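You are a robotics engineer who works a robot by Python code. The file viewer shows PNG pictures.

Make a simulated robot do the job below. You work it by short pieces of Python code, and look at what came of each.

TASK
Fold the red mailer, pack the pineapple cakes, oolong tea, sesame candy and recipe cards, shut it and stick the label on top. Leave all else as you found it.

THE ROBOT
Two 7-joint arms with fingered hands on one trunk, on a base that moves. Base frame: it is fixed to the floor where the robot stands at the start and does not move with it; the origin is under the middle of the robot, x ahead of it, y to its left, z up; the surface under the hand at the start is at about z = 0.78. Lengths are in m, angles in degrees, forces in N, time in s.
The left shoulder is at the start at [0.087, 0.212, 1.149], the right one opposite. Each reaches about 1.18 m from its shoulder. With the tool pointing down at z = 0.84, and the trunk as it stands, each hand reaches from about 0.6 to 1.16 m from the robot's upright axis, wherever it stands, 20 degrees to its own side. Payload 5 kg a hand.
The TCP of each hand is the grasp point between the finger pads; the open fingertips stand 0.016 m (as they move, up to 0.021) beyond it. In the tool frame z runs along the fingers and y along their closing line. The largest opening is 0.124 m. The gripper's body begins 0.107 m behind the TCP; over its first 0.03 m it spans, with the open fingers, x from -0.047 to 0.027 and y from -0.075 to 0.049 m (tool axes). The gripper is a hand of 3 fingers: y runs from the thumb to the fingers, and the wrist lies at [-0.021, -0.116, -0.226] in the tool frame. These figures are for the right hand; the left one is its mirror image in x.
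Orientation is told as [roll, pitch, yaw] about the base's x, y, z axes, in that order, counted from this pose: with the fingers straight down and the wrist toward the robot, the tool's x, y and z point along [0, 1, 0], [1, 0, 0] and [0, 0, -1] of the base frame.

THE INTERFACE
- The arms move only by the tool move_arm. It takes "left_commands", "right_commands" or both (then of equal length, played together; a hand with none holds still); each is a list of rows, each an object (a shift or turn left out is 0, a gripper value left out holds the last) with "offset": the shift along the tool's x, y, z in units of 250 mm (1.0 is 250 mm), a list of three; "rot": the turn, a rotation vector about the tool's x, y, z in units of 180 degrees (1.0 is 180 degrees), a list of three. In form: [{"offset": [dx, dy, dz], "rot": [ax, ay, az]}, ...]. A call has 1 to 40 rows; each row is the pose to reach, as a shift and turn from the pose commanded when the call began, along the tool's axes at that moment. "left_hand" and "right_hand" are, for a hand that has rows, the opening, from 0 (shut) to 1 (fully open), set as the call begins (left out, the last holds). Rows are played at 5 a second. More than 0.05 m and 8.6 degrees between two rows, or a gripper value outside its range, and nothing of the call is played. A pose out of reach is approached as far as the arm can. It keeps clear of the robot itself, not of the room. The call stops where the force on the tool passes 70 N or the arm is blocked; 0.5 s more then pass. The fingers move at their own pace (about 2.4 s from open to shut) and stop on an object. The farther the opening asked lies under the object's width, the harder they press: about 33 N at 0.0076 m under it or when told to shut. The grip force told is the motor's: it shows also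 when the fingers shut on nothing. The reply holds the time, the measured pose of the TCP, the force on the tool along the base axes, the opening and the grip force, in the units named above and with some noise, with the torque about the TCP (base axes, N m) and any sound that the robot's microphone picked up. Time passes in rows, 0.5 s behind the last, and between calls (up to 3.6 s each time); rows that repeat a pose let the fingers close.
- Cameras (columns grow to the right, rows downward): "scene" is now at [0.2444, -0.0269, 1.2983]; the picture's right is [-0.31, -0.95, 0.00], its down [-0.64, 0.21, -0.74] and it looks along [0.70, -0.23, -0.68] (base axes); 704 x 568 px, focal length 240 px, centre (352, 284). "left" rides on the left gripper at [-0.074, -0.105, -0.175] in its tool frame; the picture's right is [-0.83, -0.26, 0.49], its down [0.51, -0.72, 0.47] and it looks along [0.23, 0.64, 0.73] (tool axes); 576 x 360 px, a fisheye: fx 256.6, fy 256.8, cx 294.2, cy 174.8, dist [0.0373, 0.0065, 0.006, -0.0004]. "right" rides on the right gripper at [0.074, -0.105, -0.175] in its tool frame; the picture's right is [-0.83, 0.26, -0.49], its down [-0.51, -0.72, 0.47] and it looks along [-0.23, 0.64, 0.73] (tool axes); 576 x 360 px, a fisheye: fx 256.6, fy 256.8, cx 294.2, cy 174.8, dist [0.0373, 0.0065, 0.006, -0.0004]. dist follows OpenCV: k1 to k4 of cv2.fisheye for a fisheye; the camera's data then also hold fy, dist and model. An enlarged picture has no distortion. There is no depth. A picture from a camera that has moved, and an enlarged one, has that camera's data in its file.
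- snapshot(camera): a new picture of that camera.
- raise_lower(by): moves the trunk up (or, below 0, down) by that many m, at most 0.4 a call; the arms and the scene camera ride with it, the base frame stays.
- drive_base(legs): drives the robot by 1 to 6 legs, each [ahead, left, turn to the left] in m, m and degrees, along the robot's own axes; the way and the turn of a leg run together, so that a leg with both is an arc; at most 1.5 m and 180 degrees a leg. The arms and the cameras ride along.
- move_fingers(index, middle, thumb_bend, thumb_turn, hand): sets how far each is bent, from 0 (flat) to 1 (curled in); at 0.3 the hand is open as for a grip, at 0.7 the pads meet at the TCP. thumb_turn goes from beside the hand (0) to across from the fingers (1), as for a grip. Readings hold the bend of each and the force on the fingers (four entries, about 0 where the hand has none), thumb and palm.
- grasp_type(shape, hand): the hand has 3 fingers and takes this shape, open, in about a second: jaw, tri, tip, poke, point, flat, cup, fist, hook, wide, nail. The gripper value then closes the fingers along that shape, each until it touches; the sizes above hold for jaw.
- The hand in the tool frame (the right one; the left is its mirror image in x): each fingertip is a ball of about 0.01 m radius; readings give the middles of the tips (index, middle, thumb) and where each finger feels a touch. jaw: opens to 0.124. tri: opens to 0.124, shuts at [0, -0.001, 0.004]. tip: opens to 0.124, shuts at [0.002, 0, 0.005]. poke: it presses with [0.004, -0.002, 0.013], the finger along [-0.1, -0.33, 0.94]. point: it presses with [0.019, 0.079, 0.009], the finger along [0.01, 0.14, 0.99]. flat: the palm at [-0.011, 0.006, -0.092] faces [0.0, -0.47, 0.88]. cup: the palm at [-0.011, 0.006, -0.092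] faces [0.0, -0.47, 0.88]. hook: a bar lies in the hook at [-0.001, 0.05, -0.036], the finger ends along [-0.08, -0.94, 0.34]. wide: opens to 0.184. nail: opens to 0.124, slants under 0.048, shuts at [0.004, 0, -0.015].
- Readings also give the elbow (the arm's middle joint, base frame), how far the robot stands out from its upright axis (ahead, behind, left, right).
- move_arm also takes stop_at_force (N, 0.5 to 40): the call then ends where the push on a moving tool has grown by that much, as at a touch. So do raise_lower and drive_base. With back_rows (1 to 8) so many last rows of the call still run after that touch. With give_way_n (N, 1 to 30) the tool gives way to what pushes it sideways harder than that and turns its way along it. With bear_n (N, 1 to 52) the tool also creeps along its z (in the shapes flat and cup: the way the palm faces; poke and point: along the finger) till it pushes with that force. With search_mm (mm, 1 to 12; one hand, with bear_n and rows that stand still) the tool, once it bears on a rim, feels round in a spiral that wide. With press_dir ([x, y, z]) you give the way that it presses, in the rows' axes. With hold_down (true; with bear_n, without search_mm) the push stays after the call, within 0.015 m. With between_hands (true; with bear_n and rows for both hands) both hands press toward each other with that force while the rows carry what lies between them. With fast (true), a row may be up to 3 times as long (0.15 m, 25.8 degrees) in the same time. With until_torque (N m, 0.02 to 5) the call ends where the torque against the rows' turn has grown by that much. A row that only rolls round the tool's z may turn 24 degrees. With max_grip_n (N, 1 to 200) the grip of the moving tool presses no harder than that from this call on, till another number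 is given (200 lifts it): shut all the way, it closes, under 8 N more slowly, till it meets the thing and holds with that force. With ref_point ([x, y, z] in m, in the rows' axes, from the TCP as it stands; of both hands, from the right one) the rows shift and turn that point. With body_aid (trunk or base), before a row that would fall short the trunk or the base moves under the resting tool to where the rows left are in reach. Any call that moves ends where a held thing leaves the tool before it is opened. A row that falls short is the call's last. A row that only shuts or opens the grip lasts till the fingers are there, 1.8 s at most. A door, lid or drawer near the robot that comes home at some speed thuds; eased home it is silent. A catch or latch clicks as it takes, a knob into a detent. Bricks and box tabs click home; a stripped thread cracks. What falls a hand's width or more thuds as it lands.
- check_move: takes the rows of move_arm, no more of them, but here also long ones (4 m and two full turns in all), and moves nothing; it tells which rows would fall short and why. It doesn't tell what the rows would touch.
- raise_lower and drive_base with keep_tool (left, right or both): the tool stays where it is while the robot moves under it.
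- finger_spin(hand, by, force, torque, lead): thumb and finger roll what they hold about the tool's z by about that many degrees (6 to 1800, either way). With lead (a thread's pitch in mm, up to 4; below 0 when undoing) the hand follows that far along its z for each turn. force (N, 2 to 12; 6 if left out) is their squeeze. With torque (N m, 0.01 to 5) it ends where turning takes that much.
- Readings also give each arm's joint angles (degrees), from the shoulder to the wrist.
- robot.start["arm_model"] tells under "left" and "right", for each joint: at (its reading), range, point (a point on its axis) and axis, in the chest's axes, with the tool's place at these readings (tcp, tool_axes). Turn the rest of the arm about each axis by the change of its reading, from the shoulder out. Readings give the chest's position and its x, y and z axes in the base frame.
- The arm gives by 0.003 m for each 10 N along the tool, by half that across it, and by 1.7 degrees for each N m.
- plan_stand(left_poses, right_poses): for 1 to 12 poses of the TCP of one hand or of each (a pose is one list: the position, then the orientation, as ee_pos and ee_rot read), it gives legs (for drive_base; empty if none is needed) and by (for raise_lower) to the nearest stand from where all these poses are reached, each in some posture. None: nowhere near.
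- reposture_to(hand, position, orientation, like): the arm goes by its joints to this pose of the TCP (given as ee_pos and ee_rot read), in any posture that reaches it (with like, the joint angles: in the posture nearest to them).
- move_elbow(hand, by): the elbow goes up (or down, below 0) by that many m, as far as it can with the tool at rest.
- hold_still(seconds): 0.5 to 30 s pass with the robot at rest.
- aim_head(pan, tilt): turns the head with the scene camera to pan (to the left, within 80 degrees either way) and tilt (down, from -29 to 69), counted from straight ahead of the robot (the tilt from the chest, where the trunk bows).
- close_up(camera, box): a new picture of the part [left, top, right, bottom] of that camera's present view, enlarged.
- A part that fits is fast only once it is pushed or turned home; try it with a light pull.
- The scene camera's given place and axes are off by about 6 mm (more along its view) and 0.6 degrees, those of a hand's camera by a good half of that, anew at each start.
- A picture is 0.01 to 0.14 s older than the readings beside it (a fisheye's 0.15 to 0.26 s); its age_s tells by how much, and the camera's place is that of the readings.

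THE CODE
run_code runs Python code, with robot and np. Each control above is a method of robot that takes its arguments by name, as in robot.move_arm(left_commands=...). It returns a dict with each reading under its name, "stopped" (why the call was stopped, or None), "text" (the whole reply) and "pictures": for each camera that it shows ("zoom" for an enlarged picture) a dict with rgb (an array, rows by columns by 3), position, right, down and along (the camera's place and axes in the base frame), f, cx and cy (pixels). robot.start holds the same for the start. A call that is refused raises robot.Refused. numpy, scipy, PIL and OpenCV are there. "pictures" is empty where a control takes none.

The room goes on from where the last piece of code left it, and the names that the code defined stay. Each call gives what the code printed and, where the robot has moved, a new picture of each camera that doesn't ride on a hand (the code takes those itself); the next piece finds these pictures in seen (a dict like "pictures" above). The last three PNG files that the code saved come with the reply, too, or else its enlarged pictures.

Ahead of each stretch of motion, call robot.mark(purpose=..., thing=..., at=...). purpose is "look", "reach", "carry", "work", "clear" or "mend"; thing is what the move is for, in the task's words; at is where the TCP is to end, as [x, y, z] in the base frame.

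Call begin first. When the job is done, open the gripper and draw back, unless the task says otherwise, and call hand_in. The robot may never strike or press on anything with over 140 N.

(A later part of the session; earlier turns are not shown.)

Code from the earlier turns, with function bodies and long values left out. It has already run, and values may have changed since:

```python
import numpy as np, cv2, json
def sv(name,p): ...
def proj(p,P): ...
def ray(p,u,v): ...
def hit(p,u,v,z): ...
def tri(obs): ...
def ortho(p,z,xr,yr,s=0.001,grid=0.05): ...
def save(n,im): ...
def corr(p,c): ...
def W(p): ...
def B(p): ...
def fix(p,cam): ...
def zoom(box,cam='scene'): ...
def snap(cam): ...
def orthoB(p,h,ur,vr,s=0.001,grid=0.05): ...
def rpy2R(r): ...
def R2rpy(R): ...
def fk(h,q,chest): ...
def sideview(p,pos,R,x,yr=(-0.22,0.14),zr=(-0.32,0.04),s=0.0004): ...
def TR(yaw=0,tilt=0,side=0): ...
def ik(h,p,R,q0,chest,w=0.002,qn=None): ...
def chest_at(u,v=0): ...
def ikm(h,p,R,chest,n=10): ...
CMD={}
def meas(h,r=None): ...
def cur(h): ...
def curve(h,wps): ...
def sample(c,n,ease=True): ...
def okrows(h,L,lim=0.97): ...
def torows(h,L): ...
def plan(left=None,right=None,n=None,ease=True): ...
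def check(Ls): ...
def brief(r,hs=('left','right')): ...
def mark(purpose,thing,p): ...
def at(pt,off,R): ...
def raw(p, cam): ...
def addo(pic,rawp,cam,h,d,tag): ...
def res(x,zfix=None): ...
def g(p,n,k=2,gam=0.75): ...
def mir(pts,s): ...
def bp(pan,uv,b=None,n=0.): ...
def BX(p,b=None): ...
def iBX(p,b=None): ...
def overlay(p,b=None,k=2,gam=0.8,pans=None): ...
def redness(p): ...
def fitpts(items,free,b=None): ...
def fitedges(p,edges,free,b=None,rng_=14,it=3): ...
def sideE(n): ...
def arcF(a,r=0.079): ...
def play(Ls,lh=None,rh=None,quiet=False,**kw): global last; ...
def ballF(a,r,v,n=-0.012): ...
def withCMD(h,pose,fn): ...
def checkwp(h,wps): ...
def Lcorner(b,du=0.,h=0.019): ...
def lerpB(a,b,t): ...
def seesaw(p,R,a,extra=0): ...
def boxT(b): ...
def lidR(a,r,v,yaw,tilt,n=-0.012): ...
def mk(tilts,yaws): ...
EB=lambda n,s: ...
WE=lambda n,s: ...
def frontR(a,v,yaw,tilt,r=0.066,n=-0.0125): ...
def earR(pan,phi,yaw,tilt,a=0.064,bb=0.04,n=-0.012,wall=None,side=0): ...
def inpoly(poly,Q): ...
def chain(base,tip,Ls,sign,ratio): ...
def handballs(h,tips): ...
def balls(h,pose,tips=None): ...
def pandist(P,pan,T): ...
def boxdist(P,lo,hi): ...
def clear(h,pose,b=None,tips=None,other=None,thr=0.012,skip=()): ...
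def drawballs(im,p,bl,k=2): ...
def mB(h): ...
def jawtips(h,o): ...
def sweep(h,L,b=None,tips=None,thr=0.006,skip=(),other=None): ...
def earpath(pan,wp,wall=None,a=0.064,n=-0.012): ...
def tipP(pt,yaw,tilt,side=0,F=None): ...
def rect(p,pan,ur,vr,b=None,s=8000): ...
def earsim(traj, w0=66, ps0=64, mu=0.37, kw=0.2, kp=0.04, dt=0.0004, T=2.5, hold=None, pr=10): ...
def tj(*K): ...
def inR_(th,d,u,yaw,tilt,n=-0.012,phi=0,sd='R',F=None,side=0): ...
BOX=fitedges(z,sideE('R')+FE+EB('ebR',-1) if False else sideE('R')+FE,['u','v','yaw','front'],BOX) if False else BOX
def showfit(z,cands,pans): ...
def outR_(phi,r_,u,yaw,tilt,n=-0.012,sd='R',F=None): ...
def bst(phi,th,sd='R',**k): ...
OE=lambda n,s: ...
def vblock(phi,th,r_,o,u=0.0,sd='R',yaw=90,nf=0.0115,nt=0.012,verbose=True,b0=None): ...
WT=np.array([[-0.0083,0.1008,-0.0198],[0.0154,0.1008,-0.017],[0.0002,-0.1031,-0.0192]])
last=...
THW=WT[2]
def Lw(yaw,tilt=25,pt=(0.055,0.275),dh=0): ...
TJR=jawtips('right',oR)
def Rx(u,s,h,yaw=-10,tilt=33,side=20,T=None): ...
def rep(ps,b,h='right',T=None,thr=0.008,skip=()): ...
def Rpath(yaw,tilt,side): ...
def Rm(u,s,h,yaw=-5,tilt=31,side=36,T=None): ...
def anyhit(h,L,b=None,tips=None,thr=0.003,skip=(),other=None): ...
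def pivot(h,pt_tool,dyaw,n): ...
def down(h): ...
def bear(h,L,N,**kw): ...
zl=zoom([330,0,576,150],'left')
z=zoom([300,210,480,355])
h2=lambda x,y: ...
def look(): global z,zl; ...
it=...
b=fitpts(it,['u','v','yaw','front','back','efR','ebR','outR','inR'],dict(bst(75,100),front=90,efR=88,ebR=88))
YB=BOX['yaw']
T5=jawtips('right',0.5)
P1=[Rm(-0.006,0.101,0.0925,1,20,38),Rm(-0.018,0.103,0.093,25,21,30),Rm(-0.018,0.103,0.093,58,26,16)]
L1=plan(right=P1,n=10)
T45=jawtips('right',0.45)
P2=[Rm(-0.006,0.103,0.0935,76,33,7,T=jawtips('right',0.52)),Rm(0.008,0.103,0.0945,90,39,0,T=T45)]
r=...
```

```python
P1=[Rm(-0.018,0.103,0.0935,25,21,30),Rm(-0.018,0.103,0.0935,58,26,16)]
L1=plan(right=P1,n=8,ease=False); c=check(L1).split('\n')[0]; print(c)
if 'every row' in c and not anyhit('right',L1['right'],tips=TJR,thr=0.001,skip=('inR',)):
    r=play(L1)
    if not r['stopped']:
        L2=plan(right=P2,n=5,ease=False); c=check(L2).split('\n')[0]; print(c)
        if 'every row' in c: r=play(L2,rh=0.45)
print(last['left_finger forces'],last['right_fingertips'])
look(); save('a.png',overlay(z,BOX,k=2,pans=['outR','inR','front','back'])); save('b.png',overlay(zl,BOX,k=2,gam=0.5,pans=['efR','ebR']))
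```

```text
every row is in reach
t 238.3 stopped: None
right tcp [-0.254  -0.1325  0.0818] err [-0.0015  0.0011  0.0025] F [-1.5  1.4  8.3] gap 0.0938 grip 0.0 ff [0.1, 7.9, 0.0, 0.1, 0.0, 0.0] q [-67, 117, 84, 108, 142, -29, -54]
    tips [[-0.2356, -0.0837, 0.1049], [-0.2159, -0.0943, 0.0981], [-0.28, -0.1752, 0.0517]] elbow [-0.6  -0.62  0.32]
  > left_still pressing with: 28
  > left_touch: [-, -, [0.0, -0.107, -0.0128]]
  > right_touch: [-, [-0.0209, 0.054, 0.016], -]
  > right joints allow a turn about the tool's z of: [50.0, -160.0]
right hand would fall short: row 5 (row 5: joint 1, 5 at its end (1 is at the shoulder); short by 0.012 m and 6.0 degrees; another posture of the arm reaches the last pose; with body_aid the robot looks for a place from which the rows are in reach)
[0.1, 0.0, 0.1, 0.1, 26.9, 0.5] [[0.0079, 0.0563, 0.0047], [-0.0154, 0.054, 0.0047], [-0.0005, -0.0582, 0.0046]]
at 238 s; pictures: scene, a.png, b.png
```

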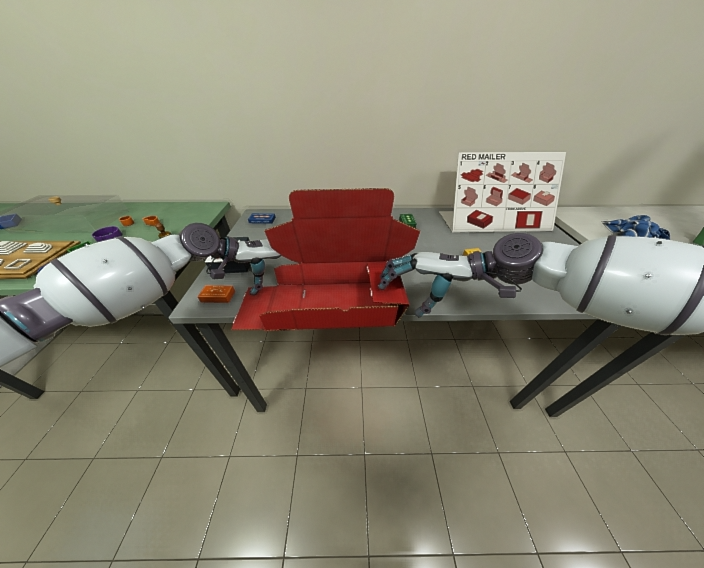

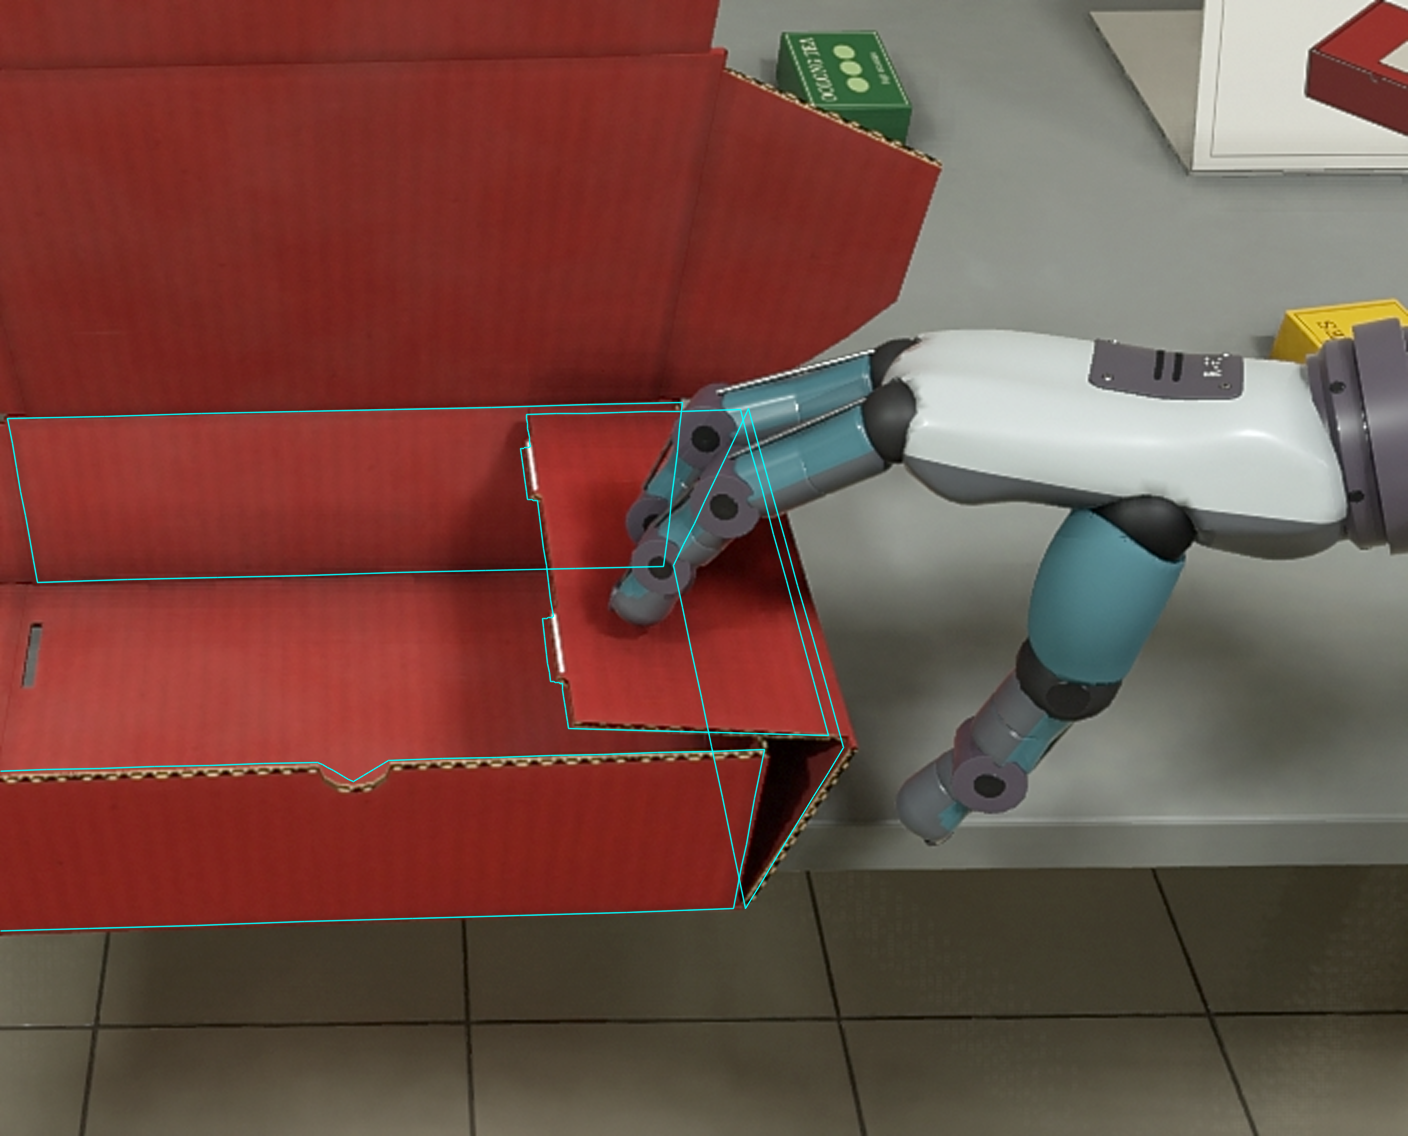

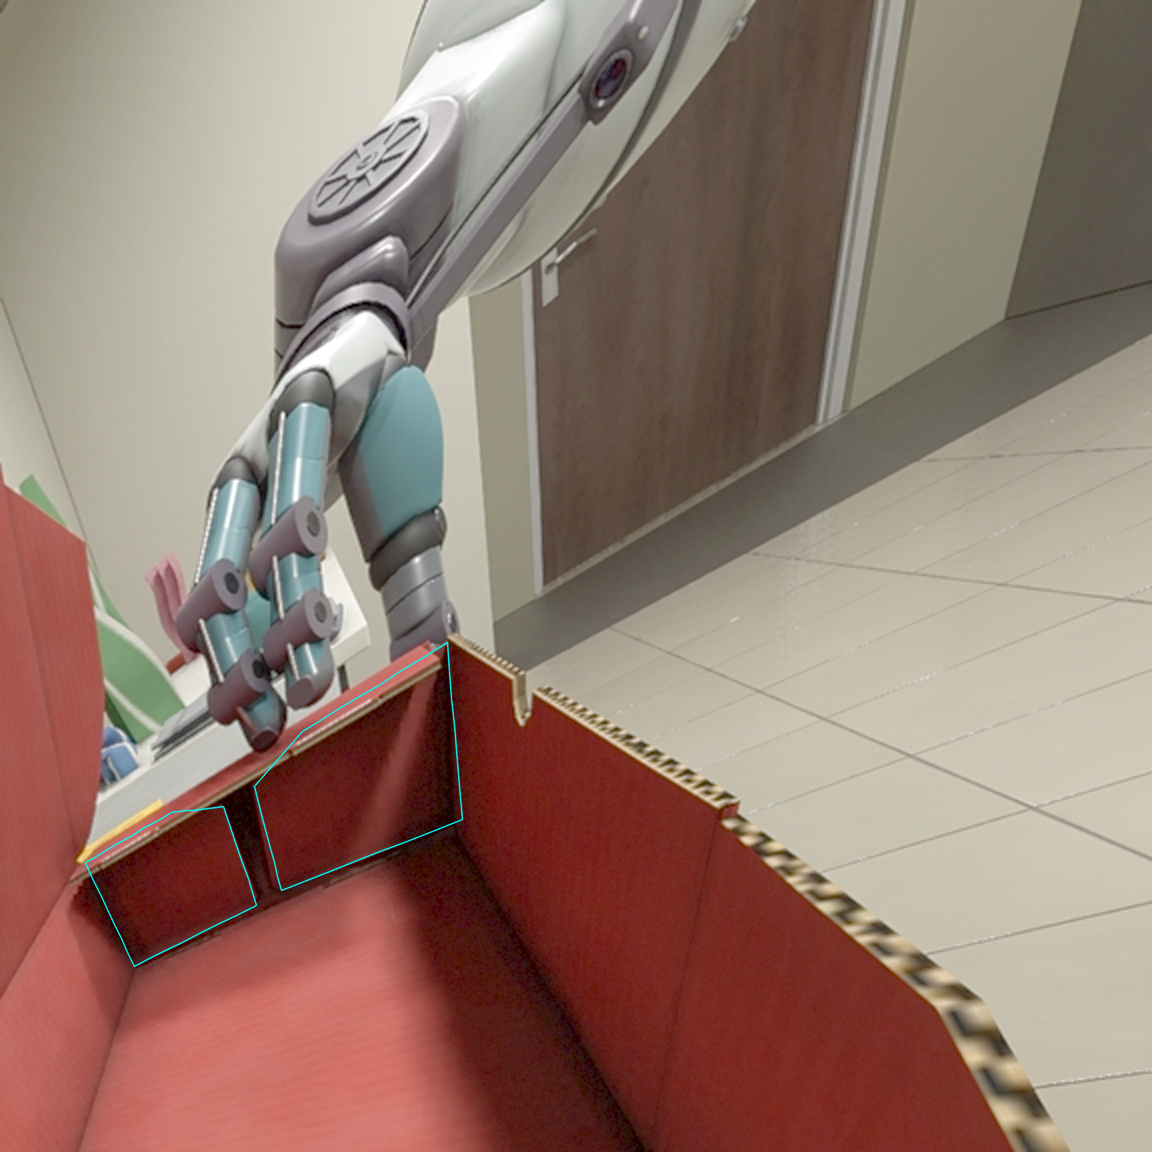

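```python
BOX.update(outR=74.,inR=24.,front=88.)
for yaw,tilt,side in ((80,30,4),(85,28,2),(90,26,0),(90,32,0),(80,35,4)):
    T=jawtips('right',0.42); ps=Rm(0.002,0.102,0.096,yaw,tilt,side,T=T)
    VB=[vblock(a,b_,r_,o,u=-0.01,yaw=yaw,verbose=False) for a,b_,r_,o in ((82,105,.058,.42),(88,120,.052,.42),(90,150,.046,.25),(90,178,.038,.1))]
    print(yaw,tilt,side,checkwp('right',[ps]+VB)[:120]); rep(ps,BOX,T=T,thr=0.012)
for a in ((76,103,.06,.42),(82,103,.058,.42),(88,105,.058,.42),(88,120,.052,.42),(90,135,.05,.36),(90,150,.046,.25),(90,178,.038,.1)): vblock(*a,u=-0.01,yaw=85)
```

```text
80 30 4 every row is in reach
[[-0.022, -0.1, 0.098], [0.002, -0.102, 0.096], [-0.025, -0.163, 0.062]] thumbtip-outR 0, thumb-outR 10, thumbtip-spR 8, thumb-spR 10, middletip-inR -2, indextip-inR 0
85 28 2 every row is in reach
[[-0.022, -0.101, 0.097], [0.002, -0.102, 0.096], [-0.019, -0.166, 0.064]] thumbtip-outR 3, thumb-outR 12, thumbtip-spR 8, middletip-inR -2, indextip-inR 0
90 26 0 every row is in reach
[[-0.022, -0.103, 0.096], [0.002, -0.102, 0.096], [-0.014, -0.168, 0.066]] thumbtip-outR 5, thumbtip-spR 9, middletip-inR -2, indextip-inR -1
90 32 0 every row is in reach
[[-0.022, -0.103, 0.096], [0.002, -0.102, 0.096], [-0.014, -0.165, 0.059]] thumbtip-outR 3, thumbtip-spR 12, middletip-inR -2, indextip-inR -1
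80 35 4 every row is in reach
[[-0.022, -0.1, 0.098], [0.002, -0.102, 0.096], [-0.024, -0.16, 0.057]] thumbtip-outR -1, thumb-outR 10, thumbtip-spR 11, thumb-spR 11, middletip-inR -2, indextip-inR 0
phi 76 th 103 d 0.051 tilt 34 thumb [-0.01  -0.158  0.057] fing [-0.01  -0.098  0.097] | thumbtip-outR -1, middletip-inR -1, indextip-inR 0
phi 82 th 103 d 0.050 tilt 30 thumb [-0.01  -0.152  0.058] fing [-0.01  -0.089  0.093] | thumbtip-outR -1, middletip-inR -1, indextip-inR 0
phi 88 th 105 d 0.051 tilt 22 thumb [-0.01  -0.146  0.06 ] fing [-0.01  -0.079  0.085] | thumbtip-outR -1, middletip-inR -1, indextip-inR 0
phi 88 th 120 d 0.057 tilt 13 thumb [-0.01  -0.146  0.054] fing [-0.01  -0.075  0.068] | thumbtip-outR -1, thumb-outR 8, middletip-inR -1, indextip-inR 0
phi 90 th 135 d 0.057 tilt 2 thumb [-0.01  -0.144  0.052] fing [-0.01  -0.079  0.053] | thumbtip-outR -1, thumb-outR 5, thumb-spR 8, middletip-inR -2, indextip-inR 0, flange-wR 6
phi 90 th 150 d 0.050 tilt 1 thumb [-0.01  -0.144  0.048] fing [-0.01  -0.093  0.047] | thumbtip-outR -1, thumb-outR 7, middletip-inR -2, indextip-inR 0, flange-wR 6
phi 90 th 178 d 0.060 tilt -23 thumb [-0.01  -0.144  0.04 ] fing [-0.01  -0.114  0.026] | wrist-lid -4, flange-lid 3, wrist-tuck -25, flange-tuck 4, thumb-outR -4, thumbtip-outR -1, middletip-outR 6, thumb-spR -3, middletip-inR -2, indextip-inR 0, thumb-inR 2, thumbtip-inR 7, wrist-wR 0, flange-wR 2
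at 238 s; pictures: scene
```

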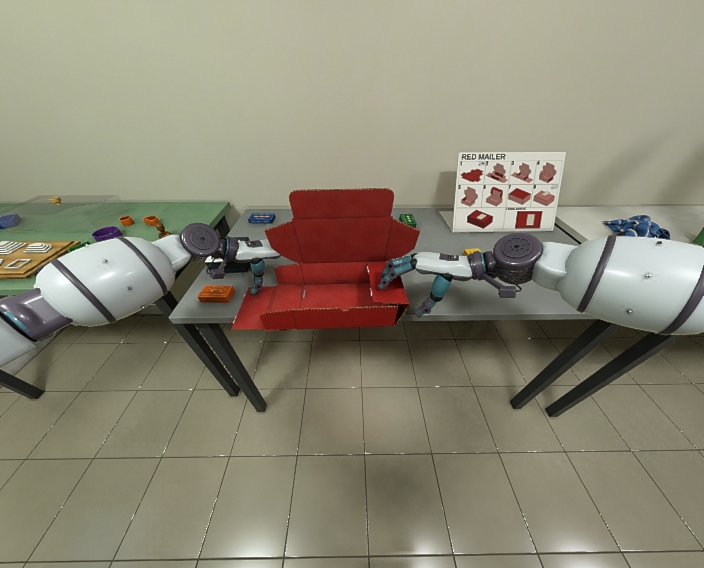

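```python
T44=jawtips('right',0.44)
P2=[Rm(-0.008,0.102,0.0955,72,28,8,T=jawtips('right',0.55)),Rm(0.0,0.102,0.097,84,31,1,T=T44)]
L2=plan(right=P2,n=4,ease=False); c=check(L2).split('\n')[0]; print(c)
if 'every row' in c:
    r=play(L2,rh=0.44)
    if not r['stopped']:
        mark('work','red mailer: push right outer wall upright',P2[-1][0])
        r=bear('left',pivot('left',THW,-4,3),30); print(last['left_finger forces'])
look(); save('a.png',overlay(z,BOX,k=2,pans=['outR','inR','front','back'])); save('b.png',overlay(zl,BOX,k=2,gam=0.5,pans=['efR','ebR'])); brief(last,['right'])
```

```text
every row is in reach
t 239.6 stopped: None
right tcp [-0.2159 -0.1262  0.0853] err [-0.0026 -0.0003 -0.0003] F [ 0.5 -0.2  3.4] gap 0.0504 grip 0.1 ff [1.3, 1.8, 0.0, 0.0, 1.8, 0.0] q [-68, 124, 86, 95, 154, -46, -85]
    tips [[-0.2217, -0.0955, 0.0988], [-0.1974, -0.0938, 0.0995], [-0.2175, -0.1527, 0.0656]] elbow [-0.56 -0.59  0.31]
  > left_still pressing with: 28
  > left_touch: [-, -, [0.0001, -0.1058, -0.0124]]
  > right_touch: [[0.0125, 0.0338, 0.0162], [-0.0189, 0.0338, 0.0158], [0.0013, -0.0231, 0.0056]]
  > right joints allow a turn about the tool's z of: [80.0, -130.0]
t 240.7 stopped: None
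left tcp [-0.1004  0.1971  0.0248] err [-0.0001  0.0017  0.0078] F [ 0.8 -1.8 29.5] gap 0.184 grip 0.1 ff [0.1, 0.1, 0.1, 0.0, 28.8, 0.9] q [93, 53, -67, 88, 108, -42, -46]
    tips [[-0.066, 0.1145, 0.0753], [-0.0433, 0.1255, 0.0741], [-0.1511, 0.2887, 0.0124]] elbow [-0.56  0.57  0.23]
  > left_still pressing with: 30
  > left_touch: [-, -, [-0.0003, -0.105, -0.0137]]
  > right_touch: [-, [-0.0201, 0.0348, 0.0162], -]
  > left joints allow a turn about the tool's z of: [140.0, -20.0]
[0.1, 0.1, 0.1, 0.0, 28.8, 0.9]
t 240.7 stopped: None
right tcp [-0.2153 -0.125   0.0857] err [-0.002   0.0009  0.0001] F [-0.4 -1.3  2.4] gap 0.0553 grip 0.0 ff [0.0, 2.3, 0.1, 0.1, 0.0, 0.0] q [-68, 124, 86, 95, 154, -45, -84]
    tips [[-0.2222, -0.0904, 0.1003], [-0.1972, -0.0907, 0.1013], [-0.2183, -0.1554, 0.062]] elbow [-0.56 -0.59  0.32]
  > left_still pressing with: 30
  > left_touch: [-, -, [-0.0003, -0.105, -0.0137]]
  > right_touch: [-, [-0.0201, 0.0348, 0.0162], -]
  > left joints allow a turn about the tool's z of: [140.0, -20.0]
at 241 s; pictures: scene, a.png, b.png
```

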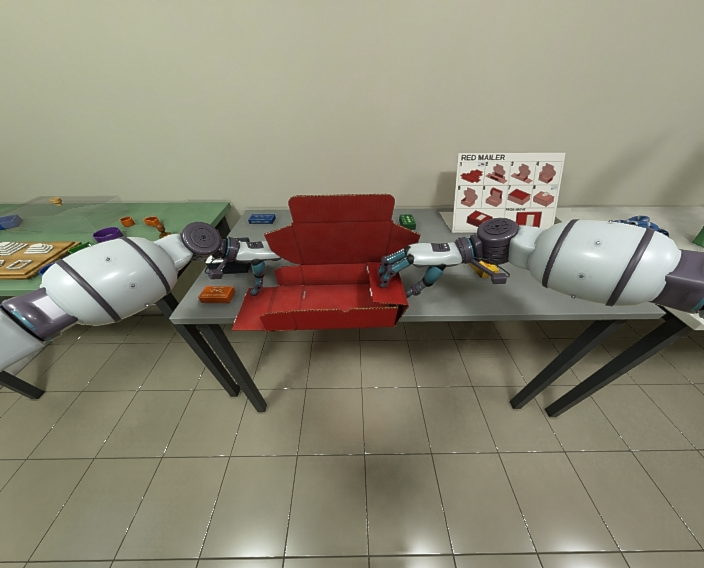

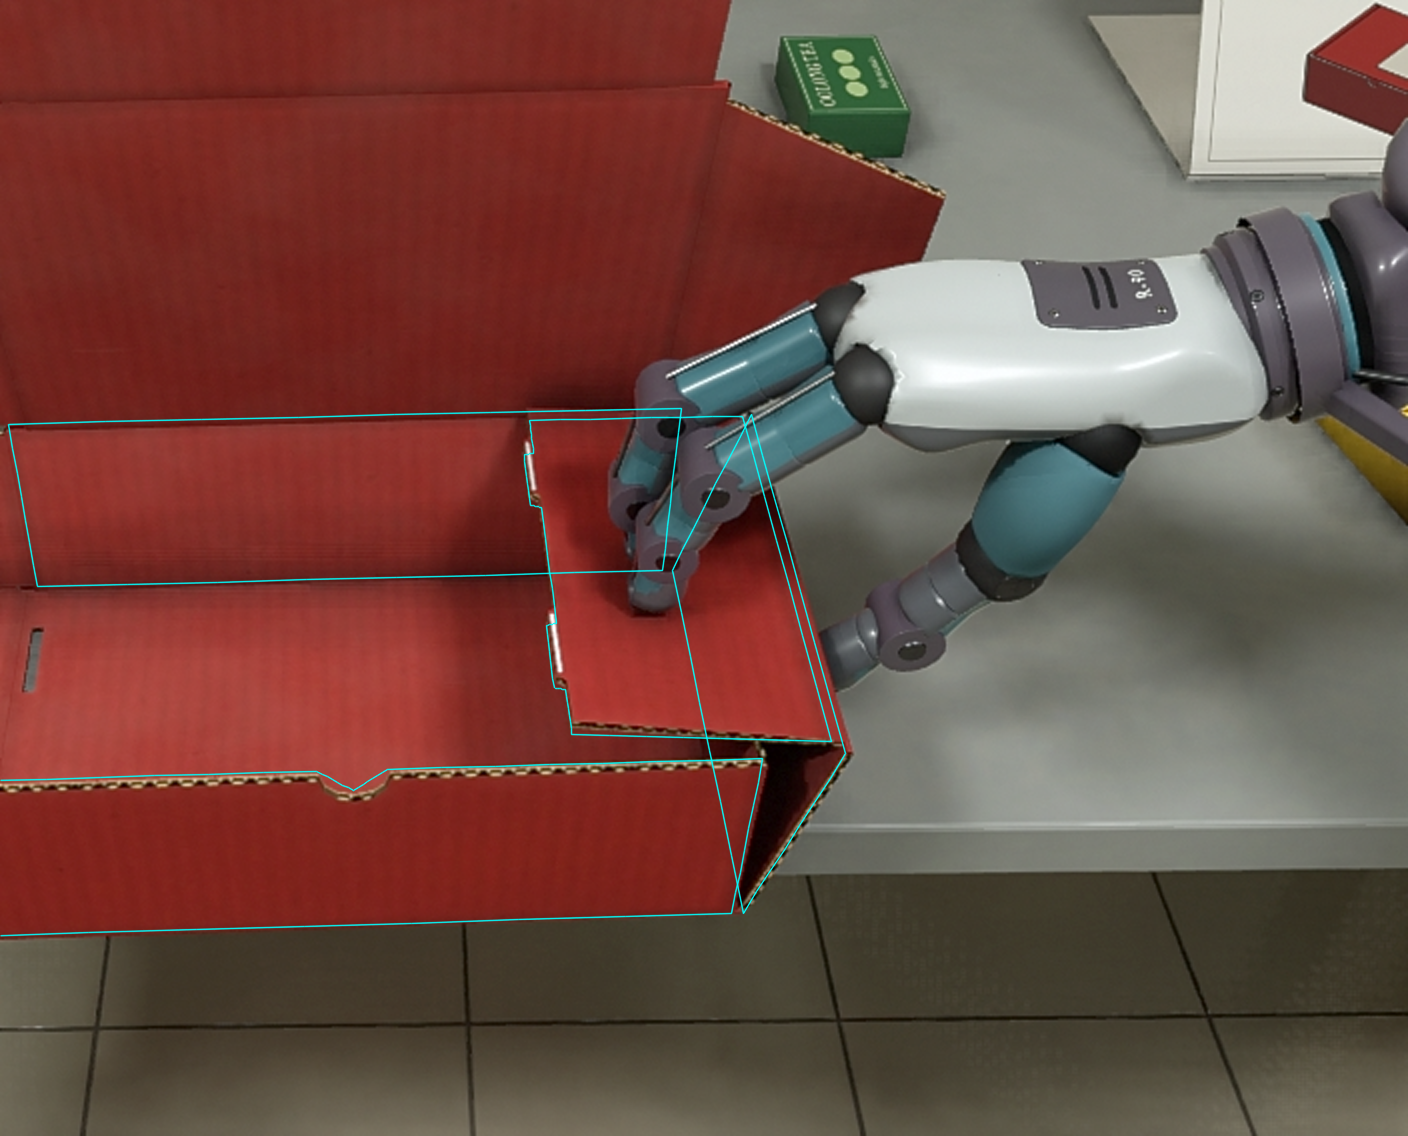

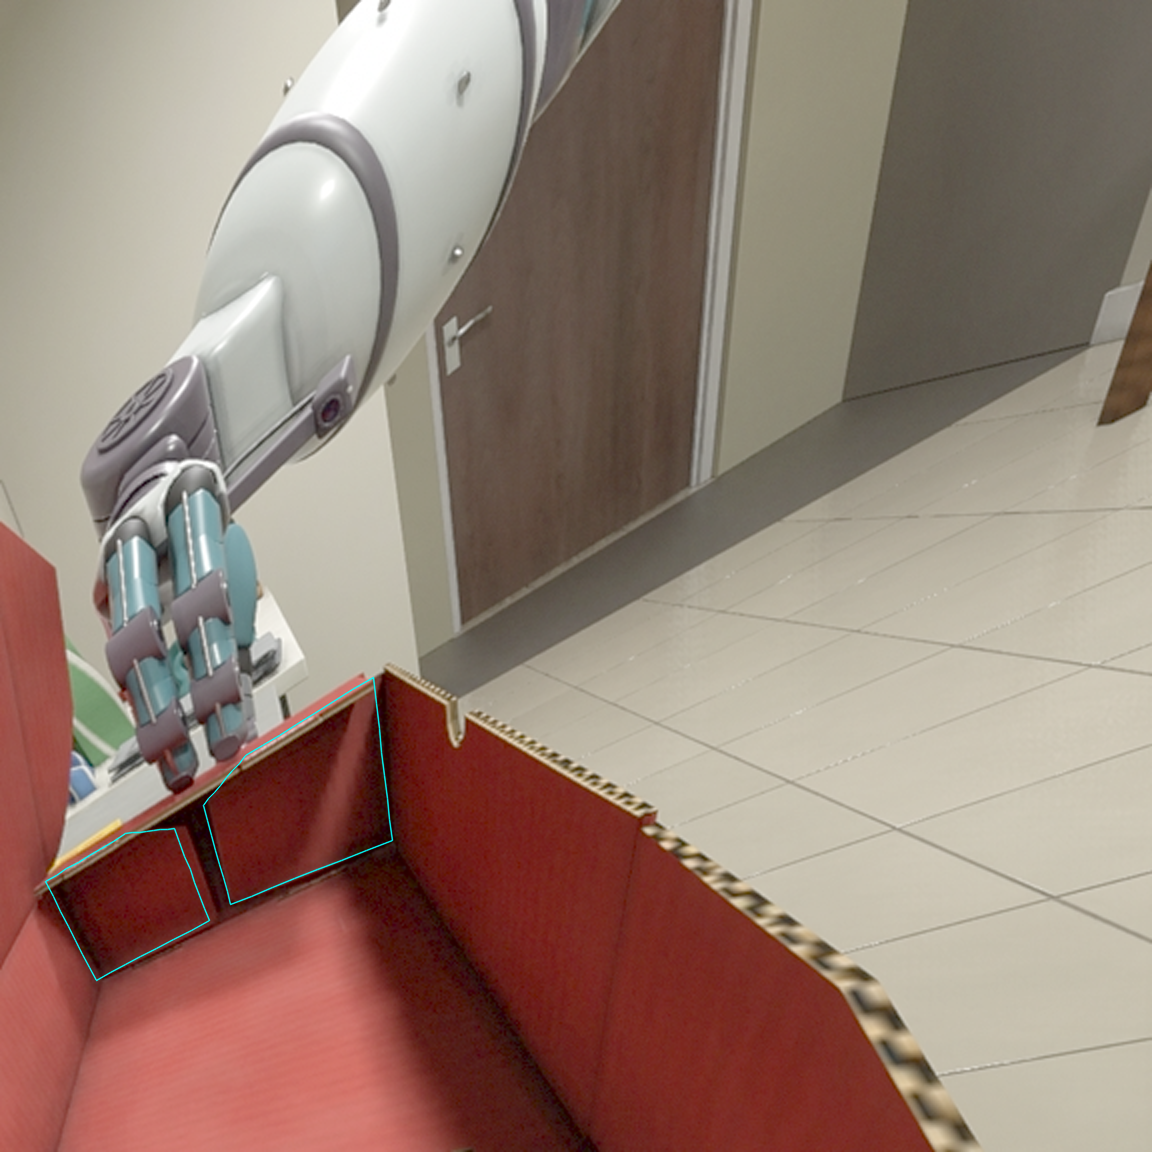

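```python
VB=[vblock(a,b_,r_,0.44,u=-0.014,yaw=84,nf=0.012) for a,b_,r_ in ((80,100,.060),(86,100,.060),(89.5,104,.059))]
Ls=plan(right=VB,n=7,ease=False); c=check(Ls).split('\n')[0]; print(c)
if 'every row' in c:
    r=play(Ls)
look(); bb=bst(89,104); save('a.png',overlay(z,bb,k=2,pans=['outR','inR','front','back'])); save('b.png',overlay(zl,bb,k=2,gam=0.45,pans=['efR','ebR']))
```

```text
phi 80 th 100 d 0.052 tilt 32 thumb [-0.014 -0.154  0.059] fing [-0.014 -0.09   0.097] | thumbtip-outR -1, middletip-inR 0, indextip-inR 0
phi 86 th 100 d 0.052 tilt 26 thumb [-0.014 -0.148  0.061] fing [-0.014 -0.08   0.092] | thumbtip-outR -1, middletip-inR 0, indextip-inR 0
phi 89.5 th 104 d 0.053 tilt 20 thumb [-0.014 -0.145  0.061] fing [-0.014 -0.074  0.085] | thumbtip-outR -1, middletip-inR -1, indextip-inR 0
every row is in reach
t 242.5 stopped: None
right tcp [-0.207  -0.1011  0.0831] err [-0.0019 -0.0008  0.0029] F [-0.4 -0.3  5.4] gap 0.0553 grip 0.0 ff [0.1, 4.2, 0.1, 0.0, 0.4, 0.0] q [-58, 128, 76, 97, 144, -41, -72]
    tips [[-0.2136, -0.0642, 0.0906], [-0.1887, -0.0646, 0.0918], [-0.2099, -0.1343, 0.0665]] elbow [-0.52 -0.56  0.36]
  > left_still pressing with: 30
  > left_touch: [-, -, [-0.0007, -0.1051, -0.0139]]
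  > right_touch: [-, [-0.0206, 0.0362, 0.0163], [0.0008, -0.028, 0.0072]]
  > right joints allow a turn about the tool's z of: [50.0, -90.0]
at 242 s; pictures: scene, a.png, b.png
```

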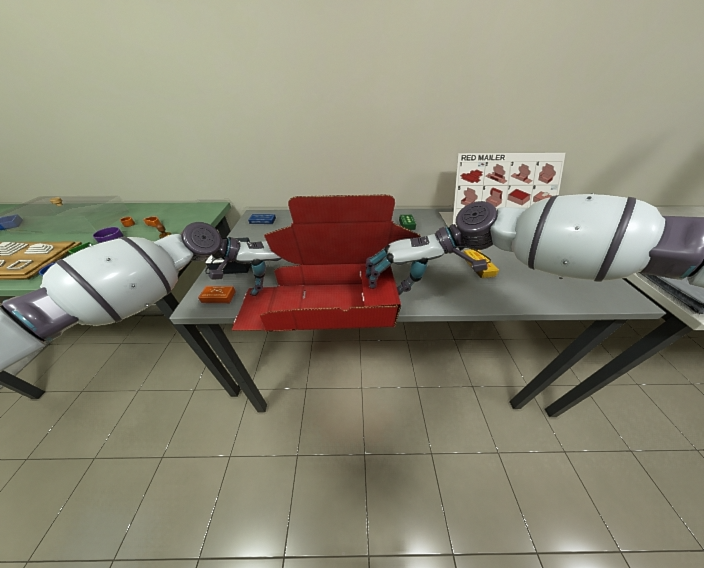

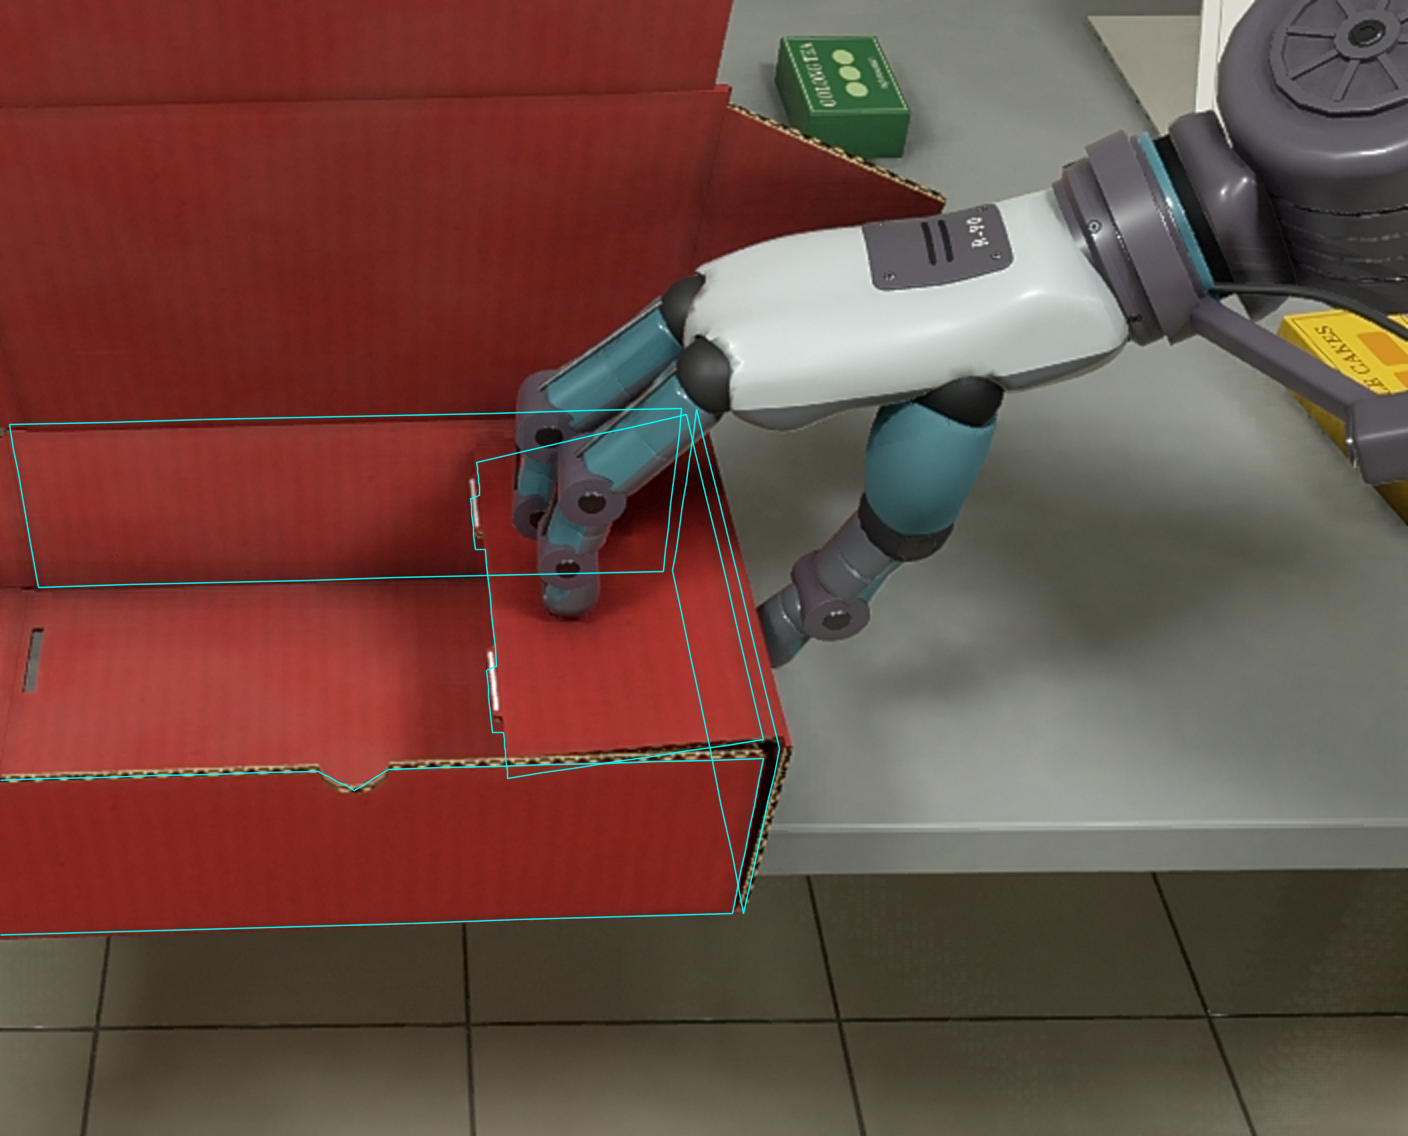

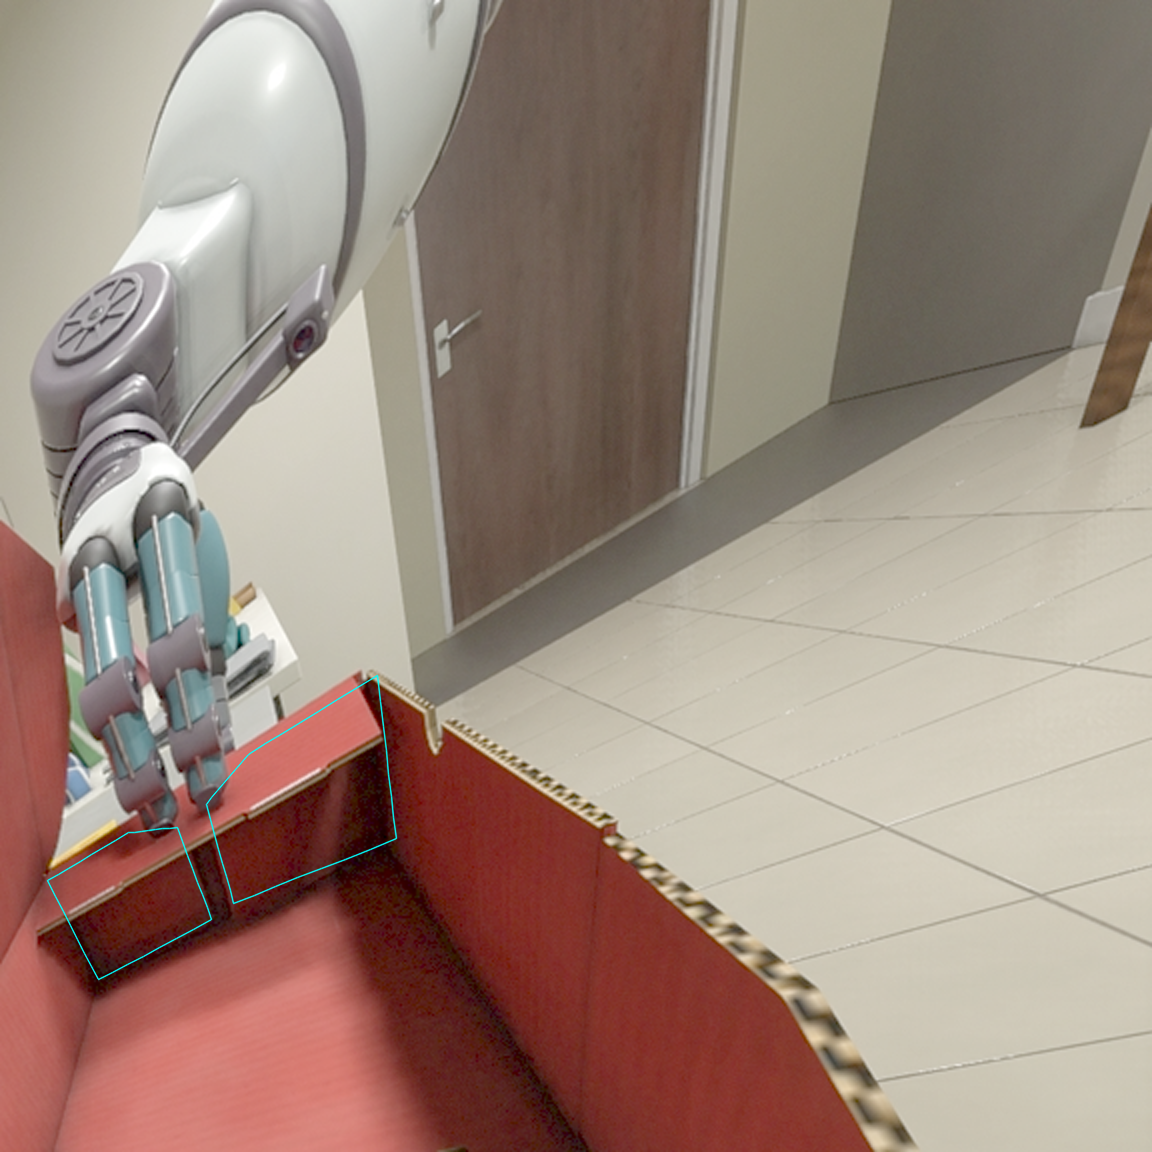

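```python
zl=zoom([335,50,455,135],'left')
cands=[bst(89,99,front=90,efR=a,back=92,ebR=a2) for a,a2 in ((90,88),(100,95),(108,100))]
ims=[overlay(zl,BOX,k=1,gam=0.4,pans=['none'])]+[overlay(zl,c_,k=1,gam=0.4,pans=['efR','ebR','base']) for c_ in cands]
save('a.png',cv2.resize(np.vstack([np.hstack(ims[:2]),np.hstack(ims[2:])]),None,fx=1.3,fy=1.3,interpolation=cv2.INTER_CUBIC)); save('b.png',overlay(zl,BOX,k=2,gam=0.4,pans=['none'])); print(zl['rgb'].shape)
```

```text
(576, 576, 3)
at 242 s; pictures: a.png, b.png
```

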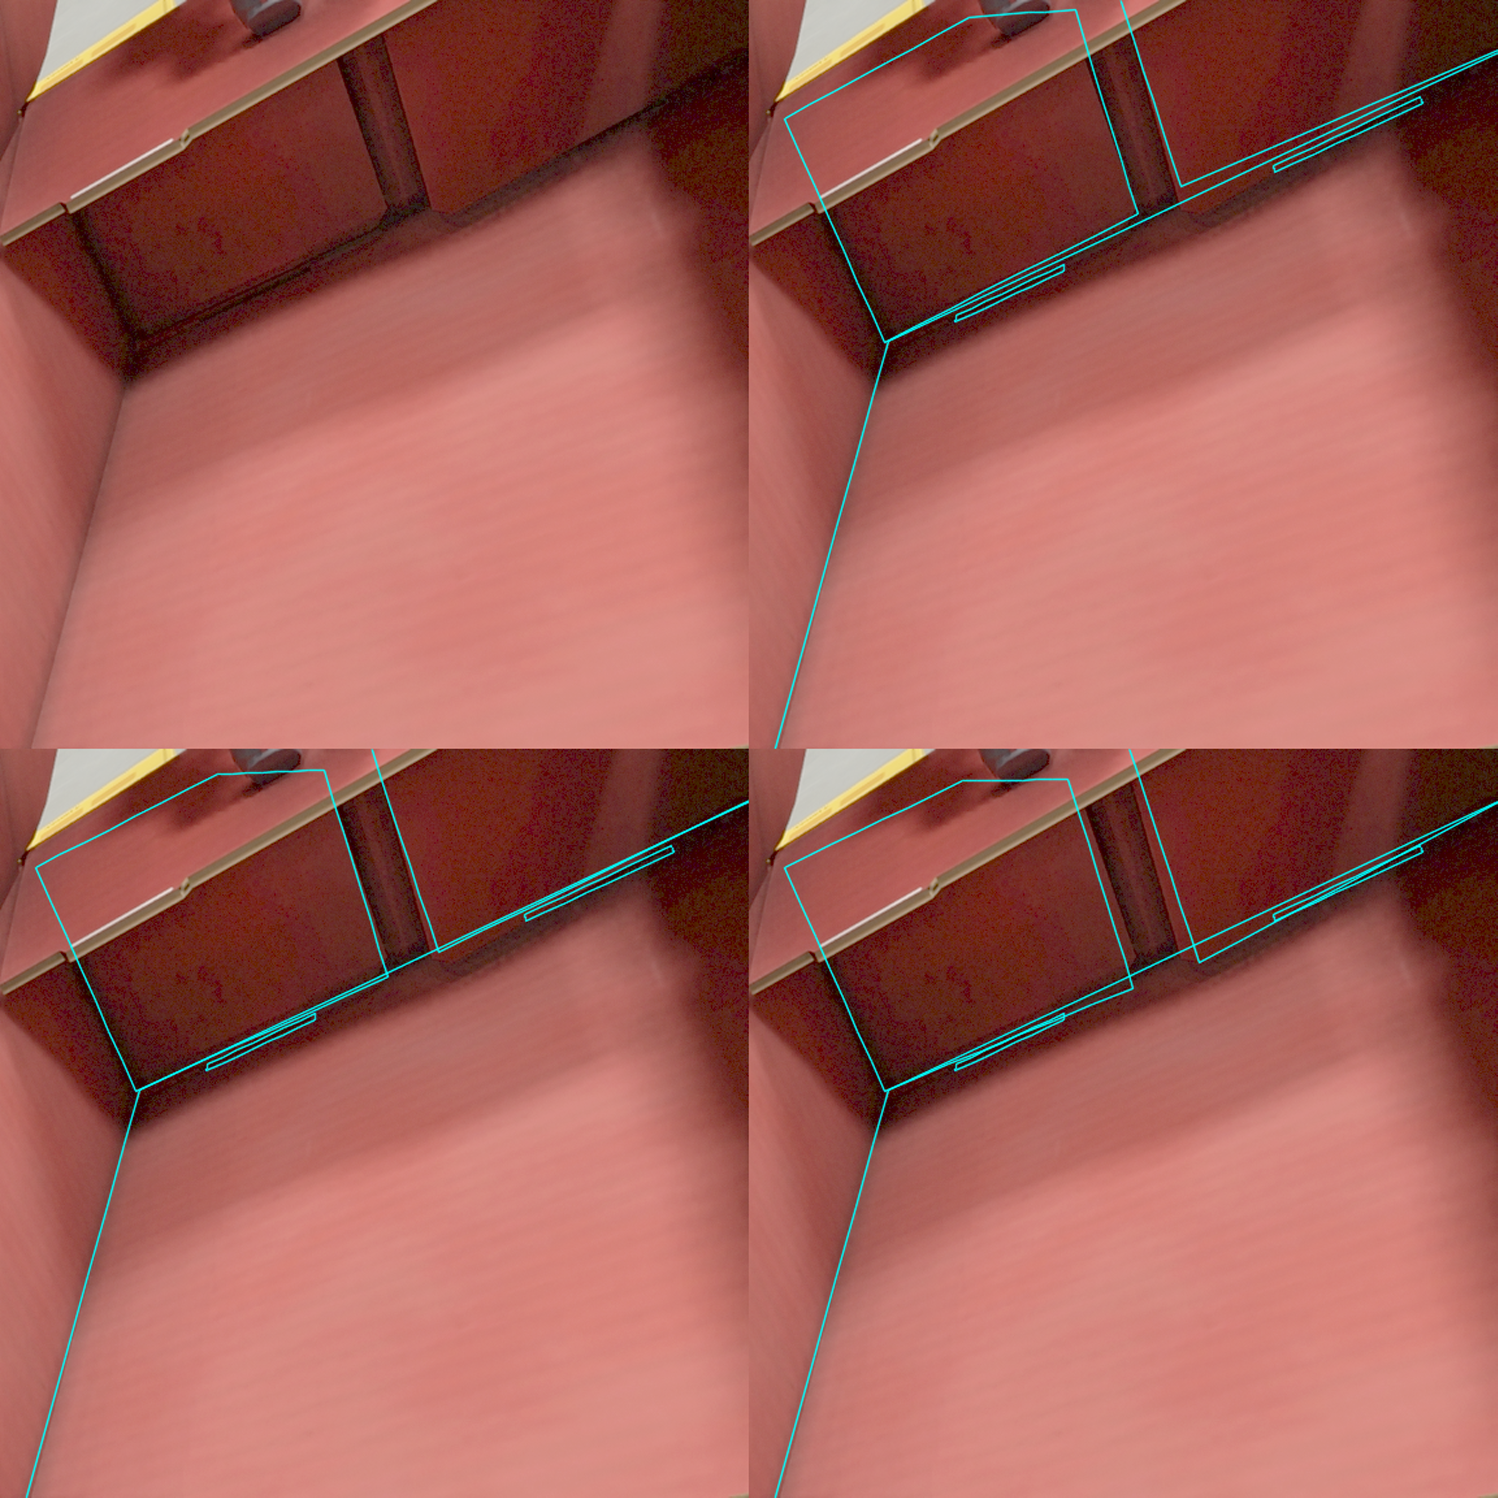

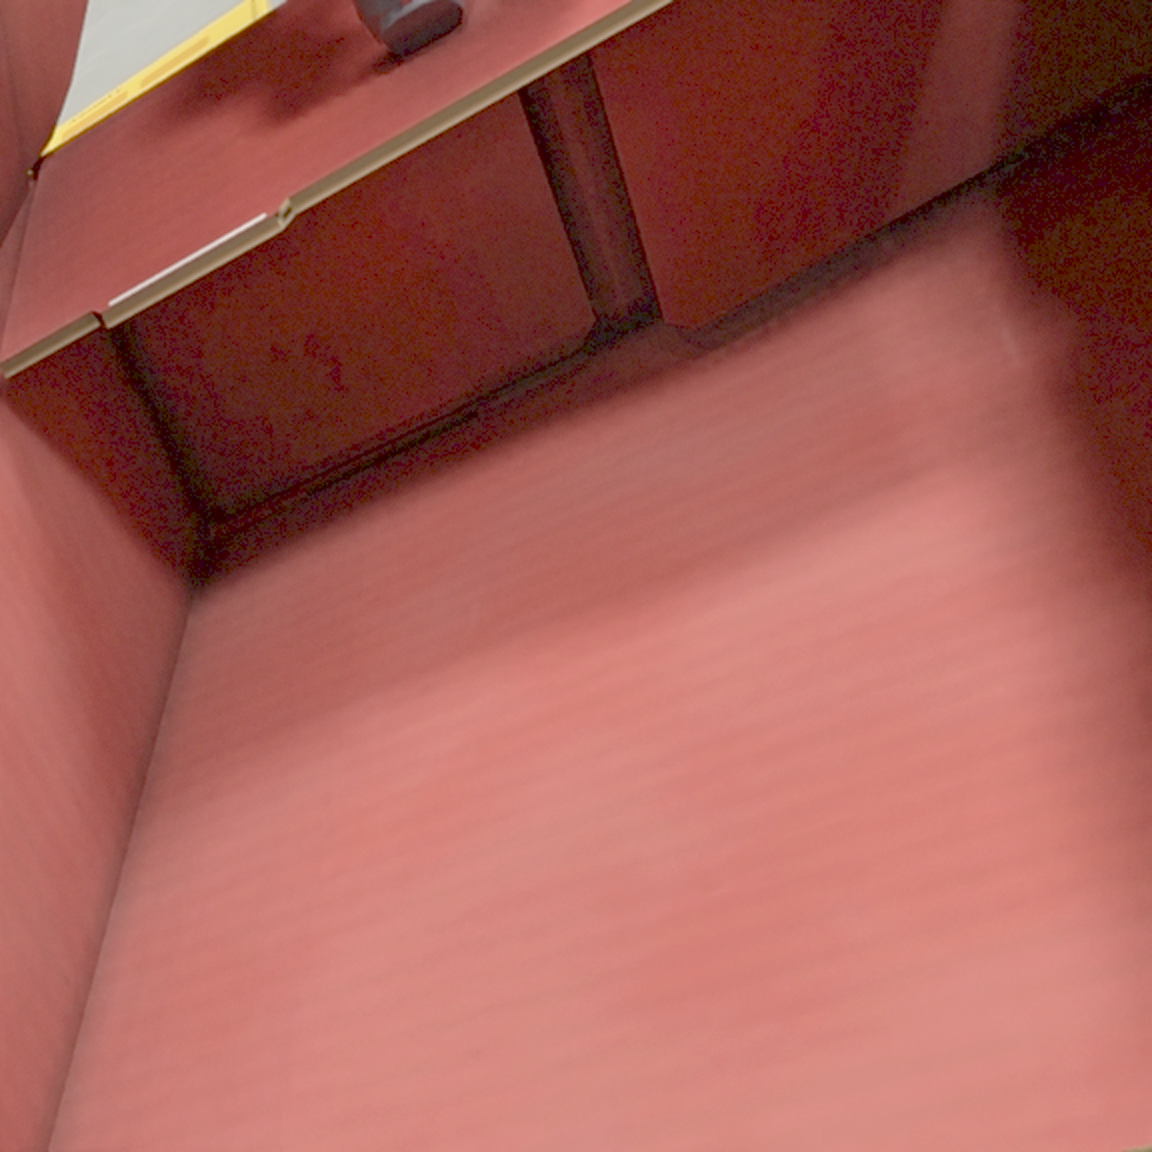

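```python
BOX.update(bst(89,99)); BOX.update(front=90.5,efR=103.,ebR=88.,back=92.,lid=17.)
oL=0.56
def widetips(o): 
    J=jawtips('left',min(1,o*0.184/0.124)); 
    return J if o*0.184<=0.124 else J+(WT-J)*(o*0.184-0.124)/0.06
TL=widetips(oL); fmL=(TL[0]+TL[1])/2
def LY(u,v,dh=0.,yaw=-42,tilt=-21): R=TR(YB+yaw,tilt); return at(BX([u,v,0.0125+dh]),fmL,R),R
for u in (-0.03,-0.025,-0.02,-0.015):
    ps=LY(u,0.03); print(u,end=' '); rep(ps,dict(BOX,front=90),'left',TL,thr=0.012,skip=('base','table'))
pl,Rl=mB('left'); Rl=CMD['left'][1]
LP=[(pl+[0.006,0.008,0.016],Rl),(pl+[0.012,0.055,0.04],TR(YB-58,22)),(pl+[-0.005,0.115,0.062],TR(YB-52,12)),(BX([-0.02,0.25,0.125]),TR(YB-45,0)),LY(-0.04,0.075,0.095,tilt=-12),LY(-0.034,0.033,0.04,tilt=-19),LY(-0.03,0.03,0.002)]
Ls=plan(left=LP,n=20); print(len(Ls['left']),check(Ls).split('\n')[0])
n=len(Ls['left']); bb=dict(BOX,back=88,lid=14)
for i,(p,R) in enumerate(Ls['left']):
    o=max(oL,1-(i+1)*0.2/2.4*0.124/0.184*1.0); c=clear('left',(B(p),R),bb,widetips(o),thr=0.008,skip=('base',),other=balls('right',mB('right')))
    if c: print(i,round(o,2),c)
```

```text
-0.03 [[-0.038, 0.021, 0.013], [-0.022, 0.039, 0.012], [-0.117, 0.103, 0.059]] thumb-front 7, thumbtip-front 12
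-0.025 [[-0.033, 0.021, 0.013], [-0.017, 0.039, 0.012], [-0.112, 0.103, 0.059]] thumb-front 2, thumbtip-front 7
-0.02 [[-0.028, 0.021, 0.013], [-0.012, 0.039, 0.012], [-0.107, 0.103, 0.059]] thumb-front -2, thumbtip-front 2, wrist-tuck 10
-0.015 [[-0.023, 0.021, 0.013], [-0.007, 0.039, 0.012], [-0.102, 0.103, 0.059]] thumb-front -7, thumbtip-front -3, wrist-tuck 5
20 every row is in reach
0 0.94 thumbtip-inL -10, index-wL -6, palm-wL -5, thumbtip-table -8
1 0.89 palm-wL 3, index-wL 4
19 0.56 middletip-table 3, indextip-table 5
at 242 s; pictures: scene
```

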